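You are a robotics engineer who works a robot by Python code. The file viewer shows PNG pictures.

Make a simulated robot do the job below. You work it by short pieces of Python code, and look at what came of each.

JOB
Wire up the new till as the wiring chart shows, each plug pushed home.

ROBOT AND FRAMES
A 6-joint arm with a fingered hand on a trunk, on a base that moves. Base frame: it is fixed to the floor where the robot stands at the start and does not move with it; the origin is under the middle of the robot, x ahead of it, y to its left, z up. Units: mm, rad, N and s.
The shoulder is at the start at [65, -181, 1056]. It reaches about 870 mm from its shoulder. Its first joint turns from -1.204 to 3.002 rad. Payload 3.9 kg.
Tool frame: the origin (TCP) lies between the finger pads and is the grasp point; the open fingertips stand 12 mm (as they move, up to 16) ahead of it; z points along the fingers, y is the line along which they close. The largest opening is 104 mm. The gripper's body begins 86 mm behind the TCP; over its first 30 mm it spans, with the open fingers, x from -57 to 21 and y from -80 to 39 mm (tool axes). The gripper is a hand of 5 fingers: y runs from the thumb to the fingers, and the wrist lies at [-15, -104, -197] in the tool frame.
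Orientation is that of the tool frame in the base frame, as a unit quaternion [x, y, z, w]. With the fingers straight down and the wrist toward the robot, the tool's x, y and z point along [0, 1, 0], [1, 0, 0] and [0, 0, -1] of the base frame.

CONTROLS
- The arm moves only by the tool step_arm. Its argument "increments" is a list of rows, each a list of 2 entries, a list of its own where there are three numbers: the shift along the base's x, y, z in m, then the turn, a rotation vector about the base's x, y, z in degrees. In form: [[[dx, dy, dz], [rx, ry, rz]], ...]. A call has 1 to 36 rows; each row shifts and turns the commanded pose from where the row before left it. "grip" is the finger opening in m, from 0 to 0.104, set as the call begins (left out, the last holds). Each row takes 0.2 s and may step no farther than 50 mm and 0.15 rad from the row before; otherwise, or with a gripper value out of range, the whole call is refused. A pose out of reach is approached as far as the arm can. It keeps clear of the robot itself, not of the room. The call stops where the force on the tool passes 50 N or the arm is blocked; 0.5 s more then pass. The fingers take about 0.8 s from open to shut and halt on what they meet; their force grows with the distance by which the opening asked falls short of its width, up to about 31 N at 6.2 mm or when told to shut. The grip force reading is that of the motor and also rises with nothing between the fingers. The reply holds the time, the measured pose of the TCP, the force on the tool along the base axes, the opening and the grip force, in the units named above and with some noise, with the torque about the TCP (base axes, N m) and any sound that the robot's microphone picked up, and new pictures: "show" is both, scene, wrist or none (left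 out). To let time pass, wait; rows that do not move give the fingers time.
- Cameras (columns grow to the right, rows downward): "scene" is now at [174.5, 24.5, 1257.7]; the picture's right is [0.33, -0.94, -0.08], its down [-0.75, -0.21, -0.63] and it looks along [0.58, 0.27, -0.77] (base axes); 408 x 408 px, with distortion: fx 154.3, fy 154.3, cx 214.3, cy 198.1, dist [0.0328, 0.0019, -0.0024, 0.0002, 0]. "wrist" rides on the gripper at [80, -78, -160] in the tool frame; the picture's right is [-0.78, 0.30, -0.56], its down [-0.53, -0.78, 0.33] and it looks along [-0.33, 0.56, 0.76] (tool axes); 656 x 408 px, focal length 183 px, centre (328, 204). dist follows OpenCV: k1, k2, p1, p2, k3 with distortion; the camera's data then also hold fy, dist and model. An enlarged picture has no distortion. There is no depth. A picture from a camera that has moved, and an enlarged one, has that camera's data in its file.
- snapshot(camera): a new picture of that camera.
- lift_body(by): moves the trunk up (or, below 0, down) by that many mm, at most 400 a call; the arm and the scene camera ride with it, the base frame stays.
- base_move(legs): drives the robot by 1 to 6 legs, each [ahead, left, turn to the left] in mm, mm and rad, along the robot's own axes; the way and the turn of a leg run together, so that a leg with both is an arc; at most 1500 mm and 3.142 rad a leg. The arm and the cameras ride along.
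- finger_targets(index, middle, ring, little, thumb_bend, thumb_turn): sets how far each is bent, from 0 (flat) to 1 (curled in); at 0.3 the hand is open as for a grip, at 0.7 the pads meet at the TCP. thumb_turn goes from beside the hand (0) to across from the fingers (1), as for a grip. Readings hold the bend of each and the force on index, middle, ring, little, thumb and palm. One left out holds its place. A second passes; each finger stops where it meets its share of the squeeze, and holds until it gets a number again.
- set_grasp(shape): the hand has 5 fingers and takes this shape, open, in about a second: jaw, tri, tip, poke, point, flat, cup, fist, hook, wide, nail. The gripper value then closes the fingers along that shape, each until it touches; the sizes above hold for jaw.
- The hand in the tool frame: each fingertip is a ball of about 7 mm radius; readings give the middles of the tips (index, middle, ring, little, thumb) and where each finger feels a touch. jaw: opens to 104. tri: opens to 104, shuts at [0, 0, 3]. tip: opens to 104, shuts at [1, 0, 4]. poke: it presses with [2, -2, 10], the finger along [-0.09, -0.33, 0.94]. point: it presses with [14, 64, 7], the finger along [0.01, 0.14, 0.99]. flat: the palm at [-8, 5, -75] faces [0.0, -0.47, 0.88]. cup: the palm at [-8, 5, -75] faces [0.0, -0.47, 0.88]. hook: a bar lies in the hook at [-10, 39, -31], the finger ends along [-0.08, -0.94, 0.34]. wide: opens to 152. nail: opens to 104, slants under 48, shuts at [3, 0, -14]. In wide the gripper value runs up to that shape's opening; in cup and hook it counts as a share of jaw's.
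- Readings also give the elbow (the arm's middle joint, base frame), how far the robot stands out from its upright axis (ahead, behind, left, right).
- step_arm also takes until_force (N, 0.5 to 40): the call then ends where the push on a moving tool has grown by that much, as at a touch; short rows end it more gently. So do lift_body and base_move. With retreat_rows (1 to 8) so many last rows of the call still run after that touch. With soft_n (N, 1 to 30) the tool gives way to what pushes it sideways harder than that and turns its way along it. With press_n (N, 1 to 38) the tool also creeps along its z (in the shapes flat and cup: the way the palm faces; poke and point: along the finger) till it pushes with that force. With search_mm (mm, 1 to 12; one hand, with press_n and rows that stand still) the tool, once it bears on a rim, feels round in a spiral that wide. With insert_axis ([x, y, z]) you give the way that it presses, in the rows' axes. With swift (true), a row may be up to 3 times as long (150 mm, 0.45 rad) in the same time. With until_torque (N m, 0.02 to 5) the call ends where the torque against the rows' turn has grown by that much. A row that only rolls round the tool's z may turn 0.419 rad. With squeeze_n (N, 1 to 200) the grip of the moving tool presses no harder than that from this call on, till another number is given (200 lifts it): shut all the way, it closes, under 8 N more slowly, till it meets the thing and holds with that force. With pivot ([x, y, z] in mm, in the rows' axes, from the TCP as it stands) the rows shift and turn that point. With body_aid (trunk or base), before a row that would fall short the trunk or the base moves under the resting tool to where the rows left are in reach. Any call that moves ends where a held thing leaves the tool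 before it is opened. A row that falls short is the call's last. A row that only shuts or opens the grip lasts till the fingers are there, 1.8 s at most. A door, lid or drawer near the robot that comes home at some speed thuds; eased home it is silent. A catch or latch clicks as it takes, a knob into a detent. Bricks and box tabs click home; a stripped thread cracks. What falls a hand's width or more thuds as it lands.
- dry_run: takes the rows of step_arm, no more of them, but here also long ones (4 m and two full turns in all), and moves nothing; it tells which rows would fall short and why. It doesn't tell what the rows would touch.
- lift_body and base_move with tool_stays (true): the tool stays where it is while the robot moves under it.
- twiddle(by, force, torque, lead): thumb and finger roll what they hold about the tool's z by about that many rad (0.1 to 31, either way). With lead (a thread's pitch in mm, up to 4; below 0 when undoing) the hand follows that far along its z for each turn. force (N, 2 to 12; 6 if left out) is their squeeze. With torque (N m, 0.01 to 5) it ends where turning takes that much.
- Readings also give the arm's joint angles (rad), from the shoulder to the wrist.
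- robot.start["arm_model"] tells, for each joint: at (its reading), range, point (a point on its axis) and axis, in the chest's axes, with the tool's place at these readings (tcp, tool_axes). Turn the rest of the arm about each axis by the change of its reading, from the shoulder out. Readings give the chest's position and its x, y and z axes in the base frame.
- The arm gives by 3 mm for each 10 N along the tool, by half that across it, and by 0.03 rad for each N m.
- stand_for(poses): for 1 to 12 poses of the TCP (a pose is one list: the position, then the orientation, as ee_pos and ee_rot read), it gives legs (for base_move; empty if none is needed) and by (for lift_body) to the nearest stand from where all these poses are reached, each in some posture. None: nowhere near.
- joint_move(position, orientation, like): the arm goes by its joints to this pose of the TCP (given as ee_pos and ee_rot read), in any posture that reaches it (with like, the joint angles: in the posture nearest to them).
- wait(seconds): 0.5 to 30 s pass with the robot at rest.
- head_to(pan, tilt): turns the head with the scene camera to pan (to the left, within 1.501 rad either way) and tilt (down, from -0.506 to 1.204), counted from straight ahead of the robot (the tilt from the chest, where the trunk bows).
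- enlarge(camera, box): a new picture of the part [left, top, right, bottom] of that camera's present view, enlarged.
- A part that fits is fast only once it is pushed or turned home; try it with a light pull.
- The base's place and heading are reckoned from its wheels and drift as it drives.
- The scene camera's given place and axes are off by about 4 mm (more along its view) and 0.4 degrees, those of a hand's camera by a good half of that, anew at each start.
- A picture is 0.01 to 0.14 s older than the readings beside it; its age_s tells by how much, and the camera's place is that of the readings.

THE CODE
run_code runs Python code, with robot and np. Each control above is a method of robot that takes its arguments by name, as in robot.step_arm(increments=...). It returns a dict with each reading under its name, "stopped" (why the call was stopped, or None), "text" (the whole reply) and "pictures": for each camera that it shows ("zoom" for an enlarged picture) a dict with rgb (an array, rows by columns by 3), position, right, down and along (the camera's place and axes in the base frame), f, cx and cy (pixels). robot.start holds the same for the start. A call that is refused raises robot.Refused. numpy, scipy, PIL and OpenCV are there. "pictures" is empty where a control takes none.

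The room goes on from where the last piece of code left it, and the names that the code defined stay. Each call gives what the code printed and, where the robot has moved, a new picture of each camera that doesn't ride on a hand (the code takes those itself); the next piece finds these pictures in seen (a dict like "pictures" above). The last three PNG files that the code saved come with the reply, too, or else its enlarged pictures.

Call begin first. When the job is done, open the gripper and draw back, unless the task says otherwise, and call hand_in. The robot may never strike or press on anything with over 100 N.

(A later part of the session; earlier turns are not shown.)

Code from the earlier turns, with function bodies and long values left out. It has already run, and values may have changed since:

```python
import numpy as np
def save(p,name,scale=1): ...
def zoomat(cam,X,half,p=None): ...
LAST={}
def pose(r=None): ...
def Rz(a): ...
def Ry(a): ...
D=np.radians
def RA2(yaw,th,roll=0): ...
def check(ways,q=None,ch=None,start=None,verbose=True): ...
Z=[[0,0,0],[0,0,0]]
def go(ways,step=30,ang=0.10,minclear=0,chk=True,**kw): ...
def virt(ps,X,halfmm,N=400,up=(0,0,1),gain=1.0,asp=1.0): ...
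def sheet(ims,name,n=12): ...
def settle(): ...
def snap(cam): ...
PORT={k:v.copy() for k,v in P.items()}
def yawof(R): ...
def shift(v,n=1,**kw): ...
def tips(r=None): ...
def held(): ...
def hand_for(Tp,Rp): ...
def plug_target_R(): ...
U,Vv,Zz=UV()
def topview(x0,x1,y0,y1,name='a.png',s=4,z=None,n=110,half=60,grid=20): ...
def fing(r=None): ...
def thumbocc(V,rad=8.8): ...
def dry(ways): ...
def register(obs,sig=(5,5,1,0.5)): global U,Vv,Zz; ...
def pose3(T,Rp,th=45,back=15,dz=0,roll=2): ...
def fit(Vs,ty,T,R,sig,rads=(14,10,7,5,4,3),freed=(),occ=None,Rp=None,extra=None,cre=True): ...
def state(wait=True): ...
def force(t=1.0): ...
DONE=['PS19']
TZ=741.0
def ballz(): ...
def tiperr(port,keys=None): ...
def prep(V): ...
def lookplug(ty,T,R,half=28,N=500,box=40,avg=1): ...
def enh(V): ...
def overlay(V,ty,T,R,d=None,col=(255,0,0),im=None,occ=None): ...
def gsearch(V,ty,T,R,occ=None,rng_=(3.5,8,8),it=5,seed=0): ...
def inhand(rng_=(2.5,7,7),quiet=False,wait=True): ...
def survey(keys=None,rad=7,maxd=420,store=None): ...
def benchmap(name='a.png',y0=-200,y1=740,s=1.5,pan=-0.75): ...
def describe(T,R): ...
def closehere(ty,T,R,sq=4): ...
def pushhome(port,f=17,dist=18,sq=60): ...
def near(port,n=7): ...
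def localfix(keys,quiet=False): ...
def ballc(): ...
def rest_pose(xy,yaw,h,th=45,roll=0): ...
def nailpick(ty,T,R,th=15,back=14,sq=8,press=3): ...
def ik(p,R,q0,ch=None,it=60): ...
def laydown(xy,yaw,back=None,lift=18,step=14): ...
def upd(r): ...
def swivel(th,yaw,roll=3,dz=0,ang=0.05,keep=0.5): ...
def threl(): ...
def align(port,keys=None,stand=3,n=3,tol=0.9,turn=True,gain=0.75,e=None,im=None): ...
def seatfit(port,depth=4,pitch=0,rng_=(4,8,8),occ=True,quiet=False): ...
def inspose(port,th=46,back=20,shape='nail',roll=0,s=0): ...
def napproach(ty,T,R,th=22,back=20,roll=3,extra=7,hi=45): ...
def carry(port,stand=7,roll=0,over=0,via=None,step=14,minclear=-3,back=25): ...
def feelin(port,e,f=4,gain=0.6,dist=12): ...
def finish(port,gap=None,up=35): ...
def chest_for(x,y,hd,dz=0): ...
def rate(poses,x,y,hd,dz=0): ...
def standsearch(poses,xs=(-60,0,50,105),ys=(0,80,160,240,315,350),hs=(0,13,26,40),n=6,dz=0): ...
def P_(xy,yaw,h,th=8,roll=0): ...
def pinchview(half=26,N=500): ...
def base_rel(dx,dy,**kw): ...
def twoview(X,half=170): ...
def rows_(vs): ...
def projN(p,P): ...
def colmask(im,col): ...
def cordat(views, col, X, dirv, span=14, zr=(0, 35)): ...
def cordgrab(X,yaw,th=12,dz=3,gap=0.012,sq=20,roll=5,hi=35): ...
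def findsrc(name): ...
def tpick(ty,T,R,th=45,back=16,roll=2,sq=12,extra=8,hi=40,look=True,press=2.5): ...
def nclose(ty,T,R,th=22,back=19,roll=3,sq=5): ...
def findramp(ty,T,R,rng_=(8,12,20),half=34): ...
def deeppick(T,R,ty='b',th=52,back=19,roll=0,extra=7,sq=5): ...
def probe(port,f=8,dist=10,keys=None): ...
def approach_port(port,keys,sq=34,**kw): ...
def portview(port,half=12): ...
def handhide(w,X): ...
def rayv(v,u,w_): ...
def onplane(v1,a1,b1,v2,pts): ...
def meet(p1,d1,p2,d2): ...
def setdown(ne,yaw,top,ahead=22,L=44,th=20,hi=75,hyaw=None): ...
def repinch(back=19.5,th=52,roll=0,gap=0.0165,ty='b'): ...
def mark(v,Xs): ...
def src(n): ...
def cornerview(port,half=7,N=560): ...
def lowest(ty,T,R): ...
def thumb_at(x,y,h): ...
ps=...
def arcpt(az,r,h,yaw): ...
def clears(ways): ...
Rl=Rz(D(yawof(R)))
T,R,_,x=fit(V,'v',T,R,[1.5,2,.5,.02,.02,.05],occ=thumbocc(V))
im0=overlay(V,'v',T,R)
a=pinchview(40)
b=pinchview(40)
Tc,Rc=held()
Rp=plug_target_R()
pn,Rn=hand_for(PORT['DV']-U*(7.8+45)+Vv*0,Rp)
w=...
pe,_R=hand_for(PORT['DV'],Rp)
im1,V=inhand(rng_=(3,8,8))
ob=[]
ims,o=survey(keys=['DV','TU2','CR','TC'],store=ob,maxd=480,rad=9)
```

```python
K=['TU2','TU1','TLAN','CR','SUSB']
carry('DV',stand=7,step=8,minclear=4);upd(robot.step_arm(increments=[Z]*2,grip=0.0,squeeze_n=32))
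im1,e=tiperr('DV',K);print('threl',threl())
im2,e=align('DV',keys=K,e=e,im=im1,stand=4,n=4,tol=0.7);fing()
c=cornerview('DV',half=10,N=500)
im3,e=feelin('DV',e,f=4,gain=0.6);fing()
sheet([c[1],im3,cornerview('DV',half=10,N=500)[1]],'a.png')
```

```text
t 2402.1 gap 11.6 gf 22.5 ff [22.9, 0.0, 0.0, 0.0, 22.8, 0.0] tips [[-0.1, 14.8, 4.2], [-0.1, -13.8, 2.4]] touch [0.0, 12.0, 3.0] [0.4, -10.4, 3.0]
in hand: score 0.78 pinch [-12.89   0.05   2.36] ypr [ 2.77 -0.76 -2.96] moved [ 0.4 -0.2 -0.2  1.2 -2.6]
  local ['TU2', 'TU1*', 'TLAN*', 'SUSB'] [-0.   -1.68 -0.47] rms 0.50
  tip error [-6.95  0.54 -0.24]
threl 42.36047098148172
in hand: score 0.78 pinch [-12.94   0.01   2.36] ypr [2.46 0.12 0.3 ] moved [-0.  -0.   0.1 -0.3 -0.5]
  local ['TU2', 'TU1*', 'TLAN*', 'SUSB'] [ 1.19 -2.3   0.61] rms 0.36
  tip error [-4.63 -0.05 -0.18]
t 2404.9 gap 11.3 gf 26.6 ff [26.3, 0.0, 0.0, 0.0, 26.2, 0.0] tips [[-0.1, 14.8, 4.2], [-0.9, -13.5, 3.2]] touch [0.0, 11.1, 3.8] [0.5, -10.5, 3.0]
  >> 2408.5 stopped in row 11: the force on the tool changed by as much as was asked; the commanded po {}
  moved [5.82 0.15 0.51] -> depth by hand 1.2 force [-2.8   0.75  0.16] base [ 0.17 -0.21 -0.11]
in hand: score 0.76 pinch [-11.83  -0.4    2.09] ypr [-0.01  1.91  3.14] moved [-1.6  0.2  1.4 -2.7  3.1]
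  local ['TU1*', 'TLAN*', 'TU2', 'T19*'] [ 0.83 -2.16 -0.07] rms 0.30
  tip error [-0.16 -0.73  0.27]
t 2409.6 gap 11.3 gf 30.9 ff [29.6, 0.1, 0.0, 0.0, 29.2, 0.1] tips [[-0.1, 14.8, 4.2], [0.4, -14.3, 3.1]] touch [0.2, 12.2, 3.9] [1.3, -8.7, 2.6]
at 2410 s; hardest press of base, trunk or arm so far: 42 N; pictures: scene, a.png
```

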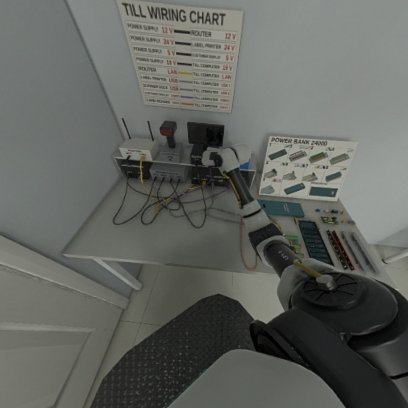

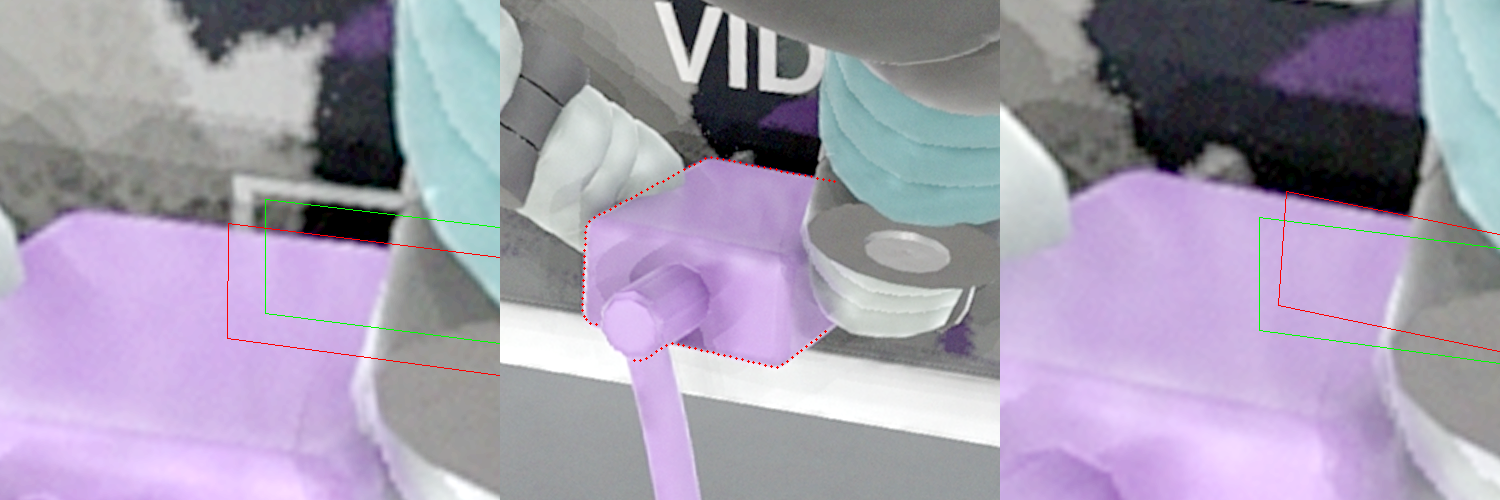

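```python
e0=e[0]
im2,e=probe('DV',f=8,dist=10,keys=K);ims=[im2]
if e[0]>e0+1.0:
    ok,im,e=pushhome('DV',f=17,dist=16,sq=40);print(ok);ims.append(im)
    if ok: ims+=finish('DV')
sheet(ims,'a.png');print(DONE)
```

```text
>> 2411.9 stopped in row 9: the force on the tool changed by as much as was asked; the commanded pos {}
moved [ 1.4  -0.79  0.03] [-4.31  0.3   0.46]
in hand: score 0.79 pinch [-12.23  -0.12   1.61] ypr [2.01 1.19 0.67] moved [ 0.6 -0.  -0.8  2.2 -2.6]
  local ['TU2', 'TU1*', 'TLAN*', 'SUSB'] [ 0.39 -2.7   0.49] rms 0.69
  tip error [ 1.58 -0.43  0.41]
t 2413.0 gap 11.6 gf 30.8 ff [29.8, 0.1, 0.0, 0.0, 29.7, 0.0] tips [[1.1, 14.6, 3.7], [0.1, -13.7, 2.9]] touch [-0.3, 11.6, 4.0] [0.3, -9.7, 3.5]
t 2413.4 gap 11.6 gf 31.3 ff [29.8, 0.0, 0.0, 0.1, 29.7, 0.0] tips [[1.1, 14.6, 3.7], [0.1, -13.7, 2.9]] touch [0.9, 12.2, 4.1] [0.5, -8.7, 2.9]
  >> 2417.3 stopped in row 16: the force on the tool changed by as much as was asked; the commanded po {'heard': 'snap'}
F [-10.7, -0.3, 0.3]
t 2417.3 gap 12.4 gf 30.7 ff [31.3, 0.1, 0.0, 0.1, 31.3, 0.0] tips [[1.1, 14.6, 3.7], [2.5, -13.2, 2.2]] touch [1.2, 11.1, 4.2] [2.1, -8.9, 2.8]
in hand: score 0.73 pinch [-11.96  -0.09   1.76] ypr [ 2.47 -0.05  2.83] moved [-0.9  1.4 -1.8 -0.4  1.7]
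  local ['TU1*', 'TLAN*', 'TU2', 'T19*'] [ 0.61 -1.23 -0.17] rms 0.14
  tip error [ 6.5  -0.2   0.13]
  force [-10.7   -0.21   0.76]
True
unloaded [-1.47  0.44  0.29]
['PS19', 'PS24', 'P24', 'PS12', 'T19', 'TLAN', 'TU1', 'PS5', 'PUSB', 'R12', 'RLAN', 'TV', 'D5', 'DV']
at 2431 s; hardest press of base, trunk or arm so far: 42 N; pictures: scene, a.png
```

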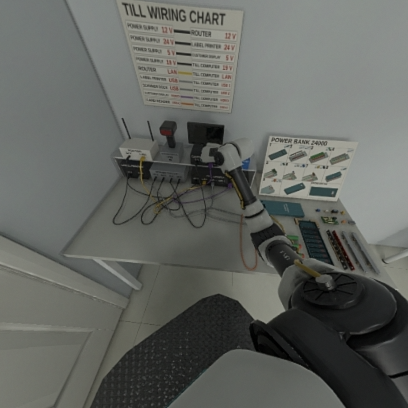

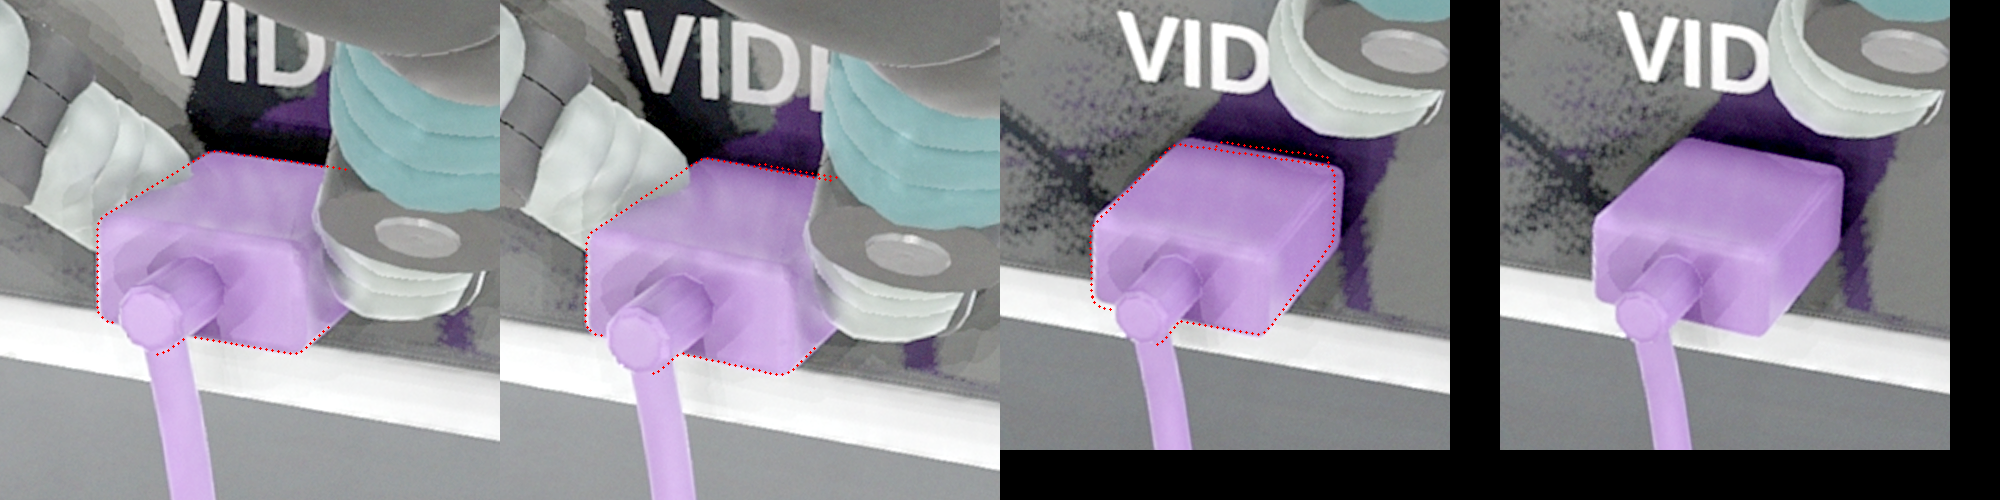

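```python
p,Rm=pose();w=[(p+[-50,-20,10],Rm),P_((660,90),-20,170,th=24,roll=3)]
print(dry(w).split('\n')[0]);go(w,minclear=5,step=25);settle();_=state()
ps=[P_((626,58),-70,8,th=20,roll=5),P_((615,130),-65,110,th=20,roll=5),P_((570,200),-55,130,th=20,roll=5),P_((460,150),-15,30,th=20,roll=5)]
print([round(float(rate([q_],85,102,38.4)[0]),2) for q_ in ps]);print(dry(ps).split('\n')[0]);print(check(ps))
o=standsearch(ps,xs=(-40,-10,20,50,85),ys=(50,100,150,200),hs=(38,),n=0);print([(float(a),b,c,d) for a,b,c,d in o[:8]])
topview(440,800,-170,260,'a.png',s=2.8,z=TZ+4,n=120,half=60);None
```

```text
would fall short: row 3 (row 3: the arm can't take that pose from this posture; short by 32.0 mm and 0.105 rad; the last pose is in reach with the trunk moved by 50.0 mm; with body_aid the robot looks for a place from which the rows are in reach)
IK fail at [678.84 109.37 920.4 ] [ 0.16  0.96  0.    2.25  0.71 -1.19 -0.26] None
Traceback (most recent call last):
  File "code370", line 2, in <module>
    print(dry(w).split('\n')[0]);go(w,minclear=5,step=25);settle();_=state()
                                 ~~^^^^^^^^^^^^^^^^^^^^^^
  File "code14", line 55, in go
    check(ways);raise RuntimeError('check failed')
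                ^^^^^^^^^^^^^^^^^^^^^^^^^^^^^^^^^^
RuntimeError: check failed
at 2431 s; hardest press of base, trunk or arm so far: 42 N; pictures: scene
```

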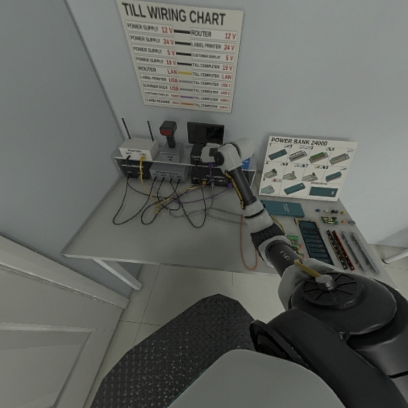

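```python
ps=[P_((626,58),-70,8,th=20,roll=5),P_((615,130),-65,110,th=20,roll=5),P_((570,200),-55,130,th=20,roll=5),P_((460,150),-15,30,th=20,roll=5)]
o=standsearch(ps,xs=(-130,-90,-50,-10,30),ys=(0,50,100,150,200),hs=(38,),n=0);print([(float(a),b,c,d) for a,b,c,d in o[:10]])
```

```text
[]
[(0.3, -130, 150, 38), (0.26, -90, 150, 38), (0.23, -130, 200, 38), (0.2, -50, 150, 38), (0.16, -130, 100, 38), (0.11, -10, 150, 38), (0.1, -90, 100, 38), (0.04, -130, 50, 38), (0.02, -50, 100, 38)]
at 2431 s; hardest press of base, trunk or arm so far: 42 N; pictures: none, as the robot has not moved
```

```python
p,Rm=pose();go([(p+[-50,-10,15],Rm)],minclear=5,step=25)
bx,by,h=LAST['robot x, y, heading'];base_rel(-85-bx,140-by);_=state()
upd(robot.set_grasp(shape='nail'));upd(robot.step_arm(increments=[Z],grip=0.016))
w=[P_((620,70),-45,110,th=22,roll=5)];print(dry(w).split('\n')[0]);go(w,minclear=5,step=25);settle();_=state()
ob=[];ims,o=survey(keys=[k for k in PORT if k not in DONE],store=ob,maxd=520,rad=12);print(o)
if len(ob)>=2: register(ob)
topview(500,800,-170,200,'a.png',s=3.2,z=TZ+3,n=110,half=60);None
```

```text
[-91.9, 142.0, 0.662] [585.7, 227.5, 949.2] [-0.1, -0.4, 0.0]
every row is in reach
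{'TU2': array([-0.  , -1.84,  0.41]), 'SUSB': array([ 0.  , -2.27,  0.14])}
register [ 0.78 -1.73  0.04  0.02] rms 0.03638087383503364 2
at 2441 s; hardest press of base, trunk or arm so far: 42 N; pictures: scene, a.png
```

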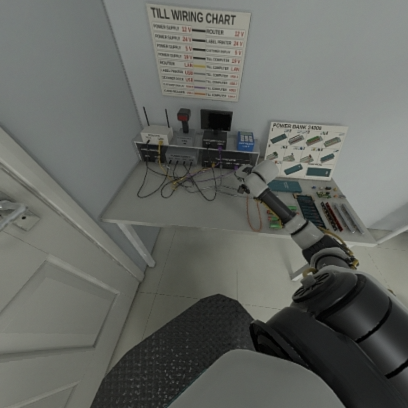

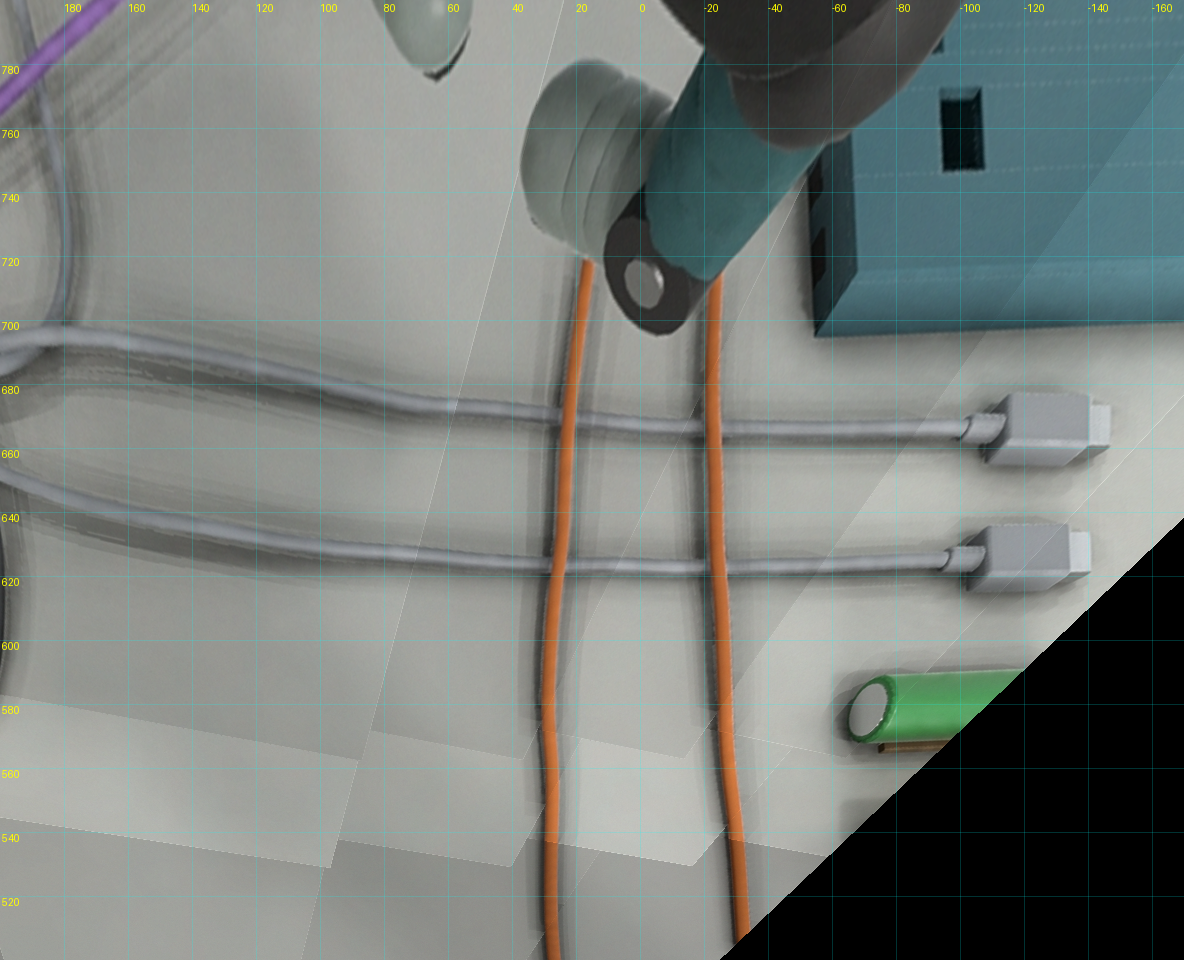

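```python
im=cordgrab(np.array([626,60,TZ+2.5]),-68,th=20,dz=3,gap=0.017)
shift([0,10,10],2,hold=1);_=state();fing();a=pinchview(50)
tp=tips()
if tp[0][1]-tp[1][1]>10.8:
    go([P_((626,125),-68,45,th=20,roll=5)],step=8,minclear=3,until_force=2.5);_=state()
twoview([630,20,TZ],150);sheet([im,a],'b.png')
```

```text
>> 2446.8 stopped in row 8: the force on the tool changed by as much as was asked; the commanded pos {}
t 2452.7 gap 0.0 gf 8.9 ff [0.0, 0.0, 0.1, 0.1, 0.0, 0.0] tips [[7.2, 3.0, -13.8], [3.8, -8.8, -15.1]] touch None None
t 2453.9 gap 0.0 gf 8.9 ff [0.0, 0.1, 0.1, 0.0, 0.1, 0.1] tips [[7.2, 3.0, -13.8], [3.8, -8.8, -15.1]] touch None None
at 2457 s; hardest press of base, trunk or arm so far: 42 N; pictures: scene, a.png, b.png
```

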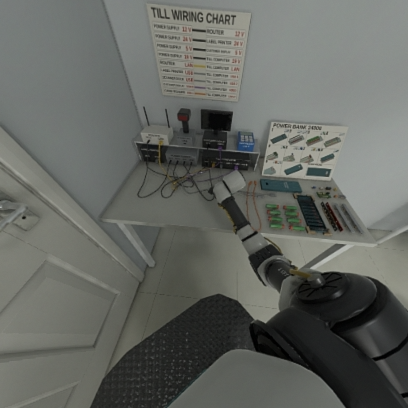

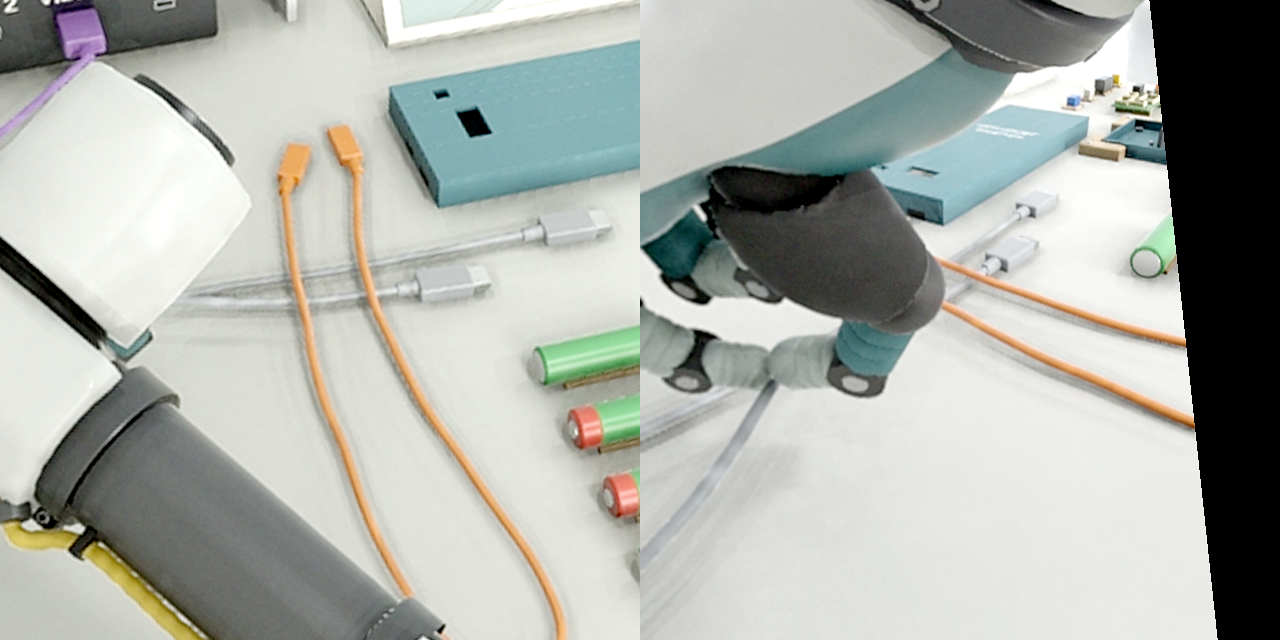

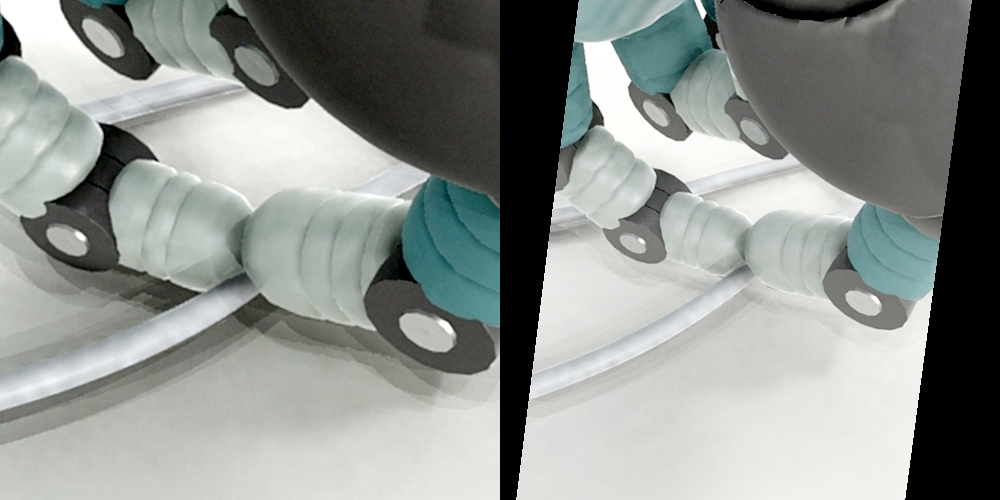

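```python
w=[P_((620,140),-68,100,th=20,roll=5),P_((615,150),-65,150,th=20,roll=5)]
print(dry(w).split('\n')[0])
go(w,step=8,minclear=3,until_force=2.5);_=state();fing()
twoview([630,40,TZ+20],150)
```

```text
every row is in reach
t 2462.4 gap 0.0 gf 9.1 ff [0.0, 0.1, 0.0, 0.0, 0.0, 0.1] tips [[7.2, 3.0, -13.8], [3.8, -8.8, -15.1]] touch None None
at 2462 s; hardest press of base, trunk or arm so far: 42 N; pictures: scene, a.png
```

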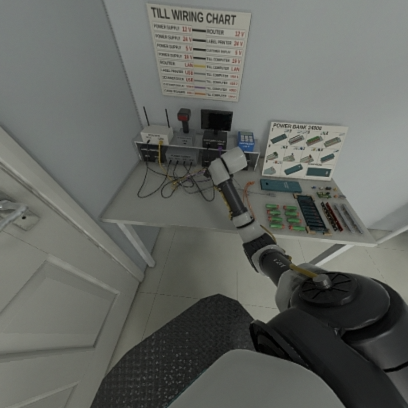

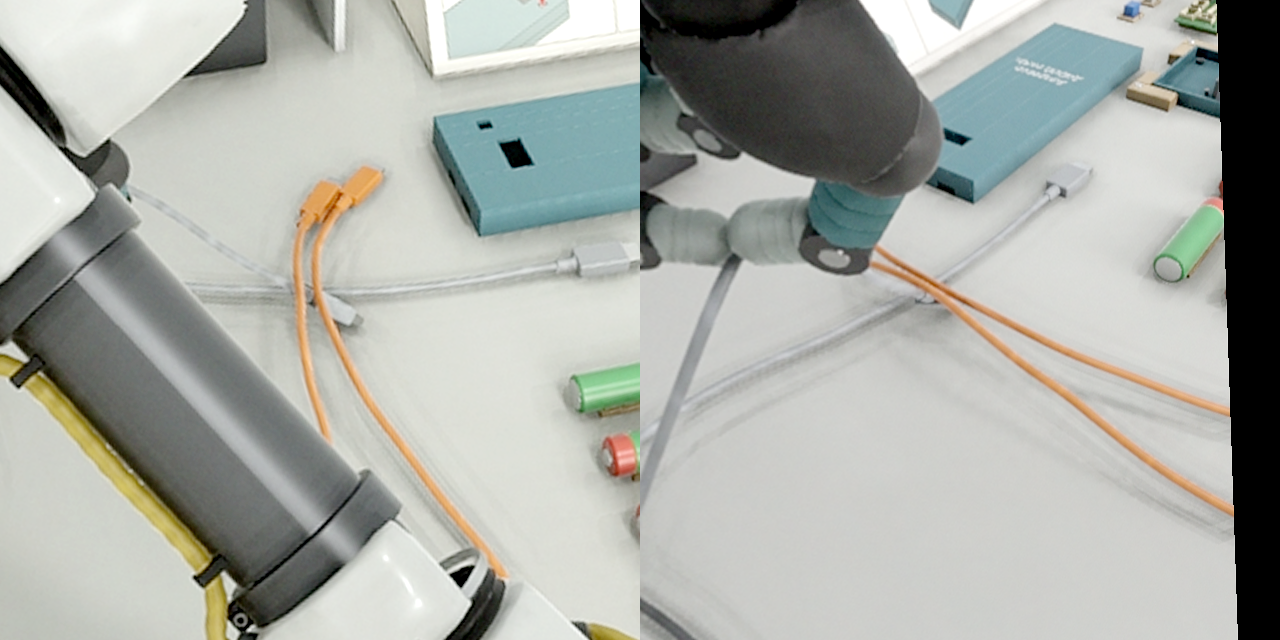

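```python
w=[P_((615,135),-65,190,th=20,roll=5),P_((612,125),-65,215,th=20,roll=5)]
print(dry(w).split('\n')[0])
go(w,step=8,minclear=3,until_force=2.5);settle();_=state();fing()
twoview([630,60,TZ+20],150)
```

```text
every row is in reach
t 2466.7 gap 0.0 gf 9.6 ff [0.1, 0.0, 0.0, 0.0, 0.0, 0.0] tips [[7.2, 3.0, -13.8], [3.8, -8.8, -15.1]] touch None None
at 2467 s; hardest press of base, trunk or arm so far: 42 N; pictures: scene, a.png
```

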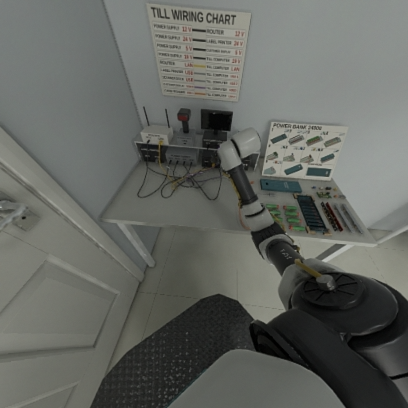

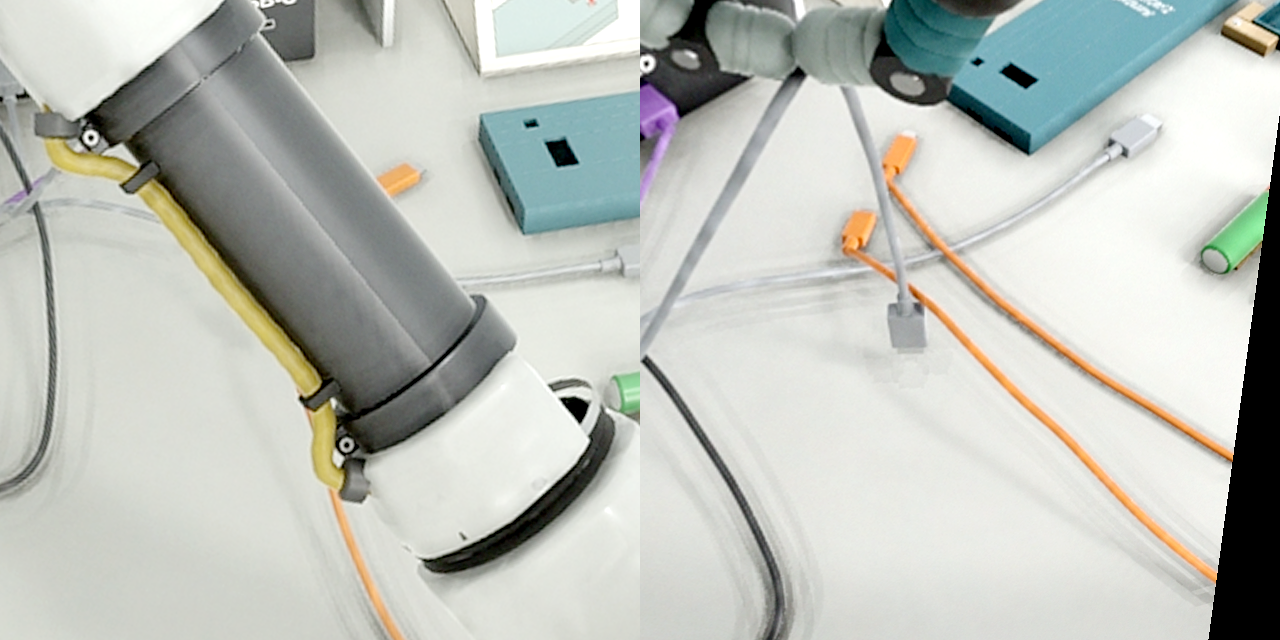

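```python
w_=snap('wrist');X=np.array([630,60,TZ+20.]);VB=prep(virt(zoomat('wrist',X,min(200,1.3*183*150/np.linalg.norm(X-w_['position'])),w_),X,150,640))
d=rayv(VB,268,345)
for h in (10,18,26,34,42,50):
    T0=VB['position']+d*(TZ+h-VB['position'][2])/d[2];R0=Rz(D(-25))@Ry(D(90))
    V=lookplug('u',T0,R0,half=36,box=40);V['pol']=False
    T1,R1,sc,b=gsearch(V,'u',T0,R0,None,(6,8,20));print(h,round(sc,2),T1,np.degrees(np.arctan2(R1[1,2],R1[0,2])).round(),R1[:,0].round(2))
p,Rm=pose();print(p+Rm@tips().mean(0)-[0,0,TZ]);sheet([overlay(V,'u',T1,R1)],'a.png')
```

```text
10 0.48 [641.9   81.96 753.24] -28.0 [-0.05  0.03 -1.  ]
18 0.49 [637.95  84.61 760.67] -31.0 [-0.02  0.   -1.  ]
26 0.5 [633.85  87.43 768.3 ] -33.0 [ 0.   -0.01 -1.  ]
34 0.43 [630.91  89.19 775.16] -27.0 [ 0.12 -0.1  -0.99]
42 0.41 [625.56  92.94 783.53] -35.0 [ 0.05 -0.05 -1.  ]
50 0.35 [622.36  94.89 791.67] -27.0 [ 0.09 -0.07 -0.99]
[608.54 127.24 215.2 ]
at 2467 s; hardest press of base, trunk or arm so far: 42 N; pictures: a.png
```

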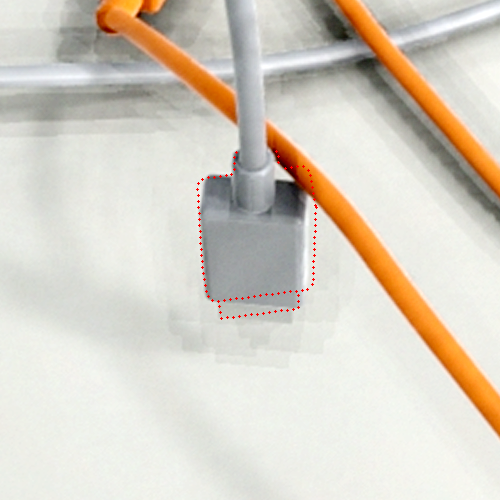

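```python
w=[P_((602,150),-62,215,th=20,roll=5),P_((596,152),-58,199,th=20,roll=5),P_((556,158),-45,183,th=20,roll=5),P_((518,160),-32,150,th=20,roll=5),P_((492,160),-25,105,th=20,roll=5),P_((480,165),-25,60,th=20,roll=5),P_((482,172),-28,20,th=20,roll=5)]
print(dry(w).split('\n')[0]);print(check(w))
go(w,step=9,ang=0.06,minclear=3,until_force=2.5);_=state();fing()
twoview([580,130,TZ+10],150)
```

```text
every row is in reach
check: clear (13.7, 'hand8', 'table') margin 0.33 q6 1.10 q [ 0.01  0.43  0.    2.03  0.32 -1.1  -0.32]
((13.7, 'hand8', 'table'), np.float64(0.32902743541300206), array([ 0.01,  0.43,  0.  ,  2.03,  0.32, -1.1 , -0.32]))
t 2478.7 gap 0.0 gf 9.0 ff [0.1, 0.1, 0.1, 0.0, 0.1, 0.0] tips [[7.2, 3.0, -13.8], [3.8, -8.8, -15.1]] touch None None
at 2479 s; hardest press of base, trunk or arm so far: 42 N; pictures: scene, a.png
```

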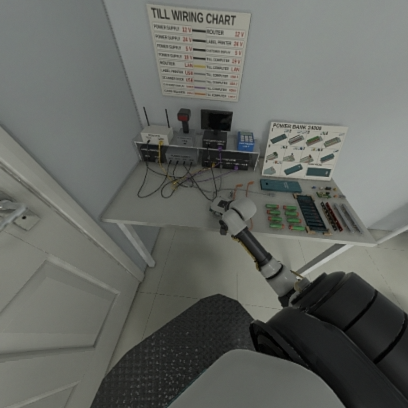

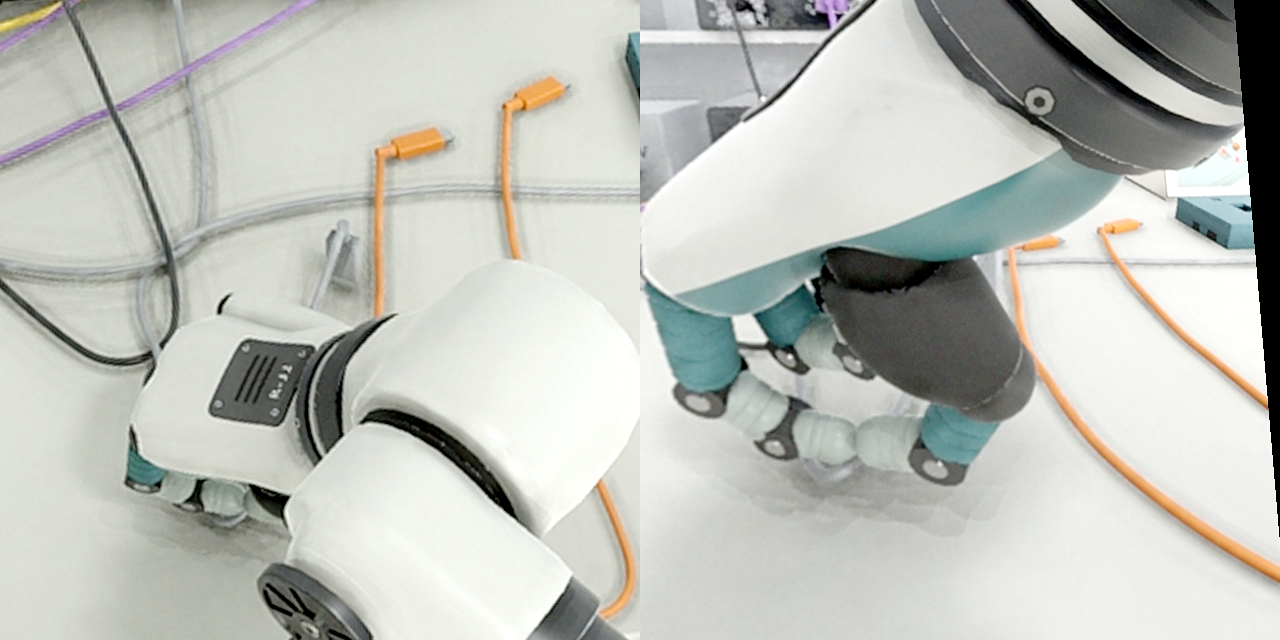

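```python
shift([0,0,-6],3,until_force=1.2);upd(robot.step_arm(increments=[Z]*3,grip=0.014));shift([0,0,35],4)
go(P_((590,125),-10,110,th=22,roll=5),minclear=5,step=20);settle();_=state()
zA=zoomat('wrist',[615,120,TZ+8],60)
topview(440,780,-40,280,'a.png',s=3.2,z=TZ+4,n=110,half=60);sheet([enh(prep(virt(zA,np.array([620,115,TZ+8.]),50,600)))],'b.png')
```

```text
at 2486 s; hardest press of base, trunk or arm so far: 42 N; pictures: scene, a.png, b.png
```

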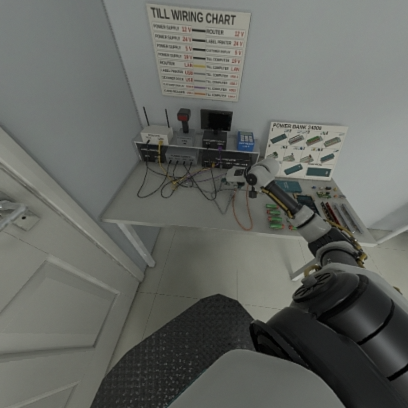

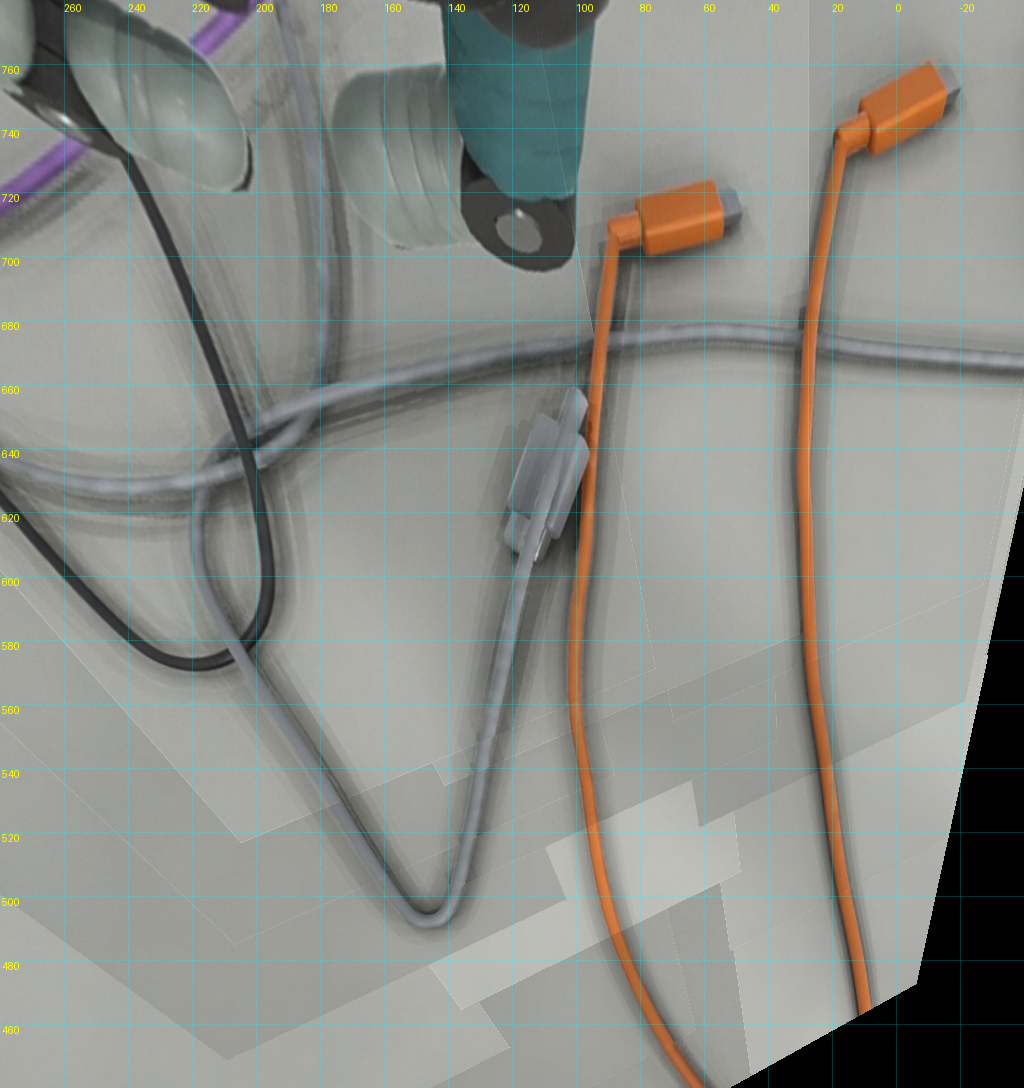

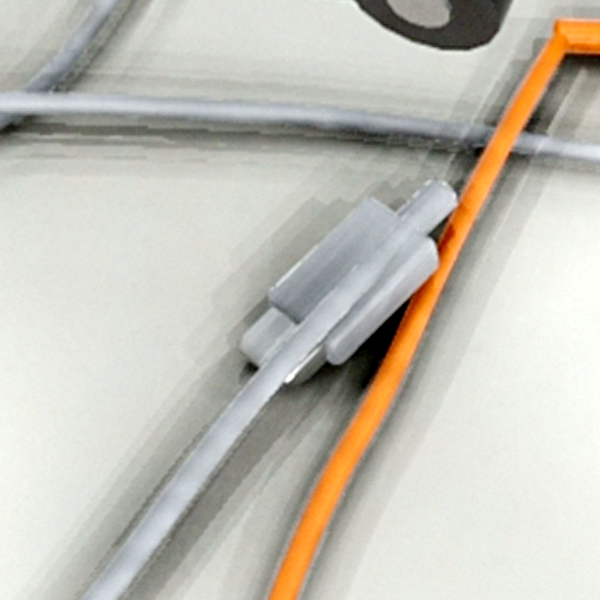

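```python
ps=[pose3(np.array([578,335,TZ+4.]),Rz(D(0)),th=47,back=16),inspose('SUSB',th=47,back=15,shape='tip')]
o=standsearch(ps,xs=(-90,-50,-10,30,70),ys=(150,200,250,300),hs=(38,),n=0);print([(float(a),b,c,d) for a,b,c,d in o[:8]])
im=cordgrab(np.array([589,120,TZ+4.]),-14,th=20,dz=3,gap=0.012)
shift([-3,4,12],2,hold=1);_=state();fing();tp=tips();a=pinchview(50)
if tp[0][1]-tp[1][1]>10.8:
    w=[P_((570,140),-14,70,th=20,roll=5),P_((560,170),-10,125,th=22,roll=5)];print(dry(w).split('\n')[0])
    go(w,step=10,minclear=3,until_force=2.5);settle();_=state()
twoview([590,165,TZ+60],110);sheet([im,a],'b.png')
```

```text
[]
[(0.41, -10, 300, 38), (0.4, -50, 300, 38), (0.32, 30, 300, 38), (0.22, -50, 250, 38), (0.21, 70, 300, 38), (0.19, -10, 250, 38), (0.09, 30, 250, 38), (0.02, -10, 200, 38)]
  >> 2492.3 stopped in row 4: the force on the tool changed by as much as was asked; the commanded pos {}
t 2497.2 gap 0.2 gf 20.1 ff [0.0, 0.1, 0.1, 0.0, 0.0, 0.0] tips [[5.3, 4.1, -13.6], [2.5, -7.8, -15.0]] touch None None
t 2498.7 gap 0.2 gf 19.6 ff [0.0, 0.1, 0.1, 0.1, 0.0, 0.0] tips [[5.3, 4.1, -13.6], [2.5, -7.8, -15.0]] touch None None
every row is in reach
at 2505 s; hardest press of base, trunk or arm so far: 42 N; pictures: scene, a.png, b.png
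```

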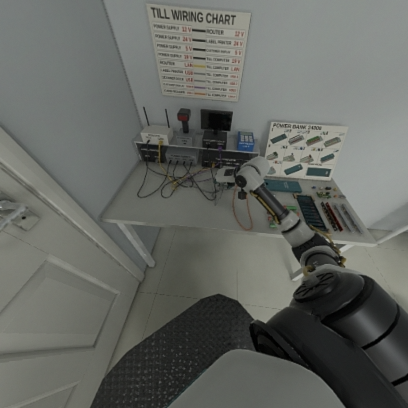

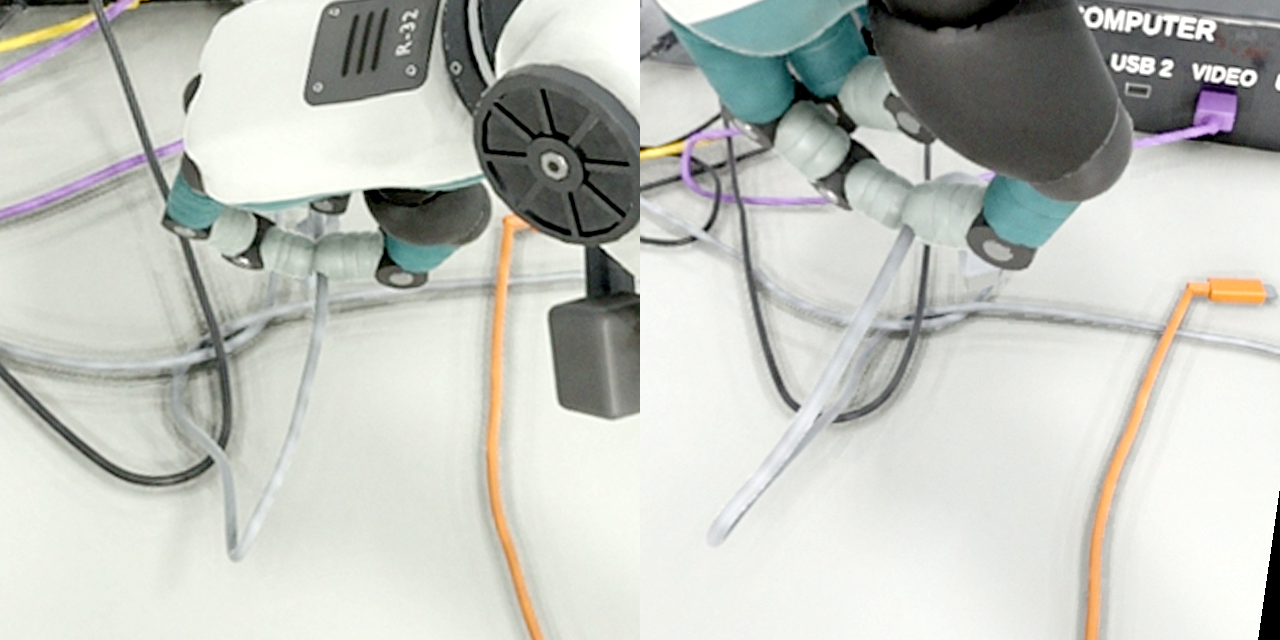

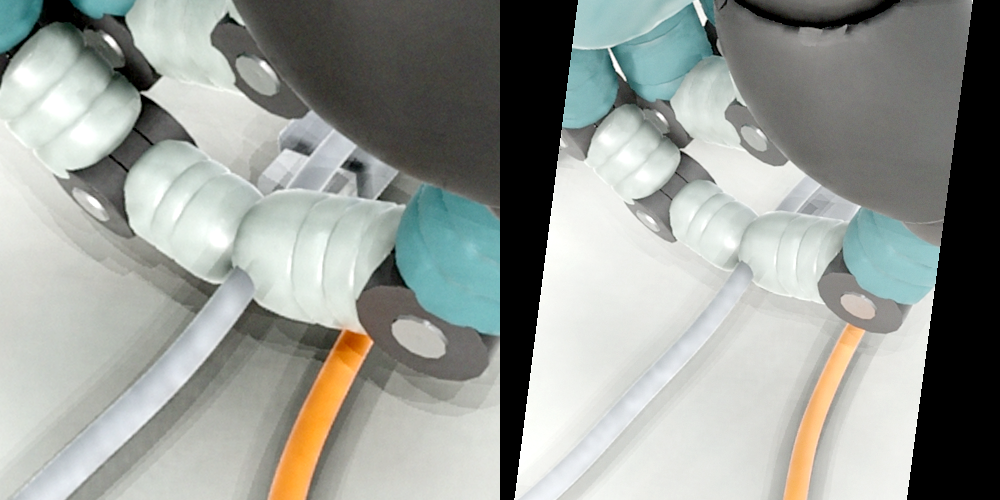

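```python
w=[P_((520,185),-5,125,th=22,roll=5)];print(dry(w).split('\n')[0]);go(w,step=12,minclear=3,until_force=2.5)
base_rel(5,150,until_force=4);_=state();fing();print(LAST['robot x, y, heading'])
w=[P_((520,335),0,110,th=22,roll=5)];print(dry(w).split('\n')[0]);go(w,step=12,minclear=3,until_force=2.5);settle();_=state()
S=snap('scene');w_=snap('wrist');X=np.array([570,335,TZ+55.]);half=90
VB=prep(virt(zoomat('wrist',X,110,w_),X,half,640));VA=prep(virt(zoomat('scene',X,34,S),X,half,640))
sheet([enh(VA),enh(VB)],'a.png');benchmap('b.png',y0=-200,y1=600,s=1.6,pan=-0.7)
```

```text
every row is in reach
[-85.9, 288.9, 0.662] [532.5, 331.4, 857.1] [0.2, -0.1, 0.0]
t 2511.0 gap 0.2 gf 20.0 ff [0.1, 0.0, 0.0, 0.1, 0.0, 0.0] tips [[4.0, 2.7, -13.2], [2.5, -7.8, -15.0]] touch None None
[-85.9, 288.8, 0.662]
every row is in reach
at 2514 s; hardest press of base, trunk or arm so far: 42 N; pictures: scene, a.png, b.png
```

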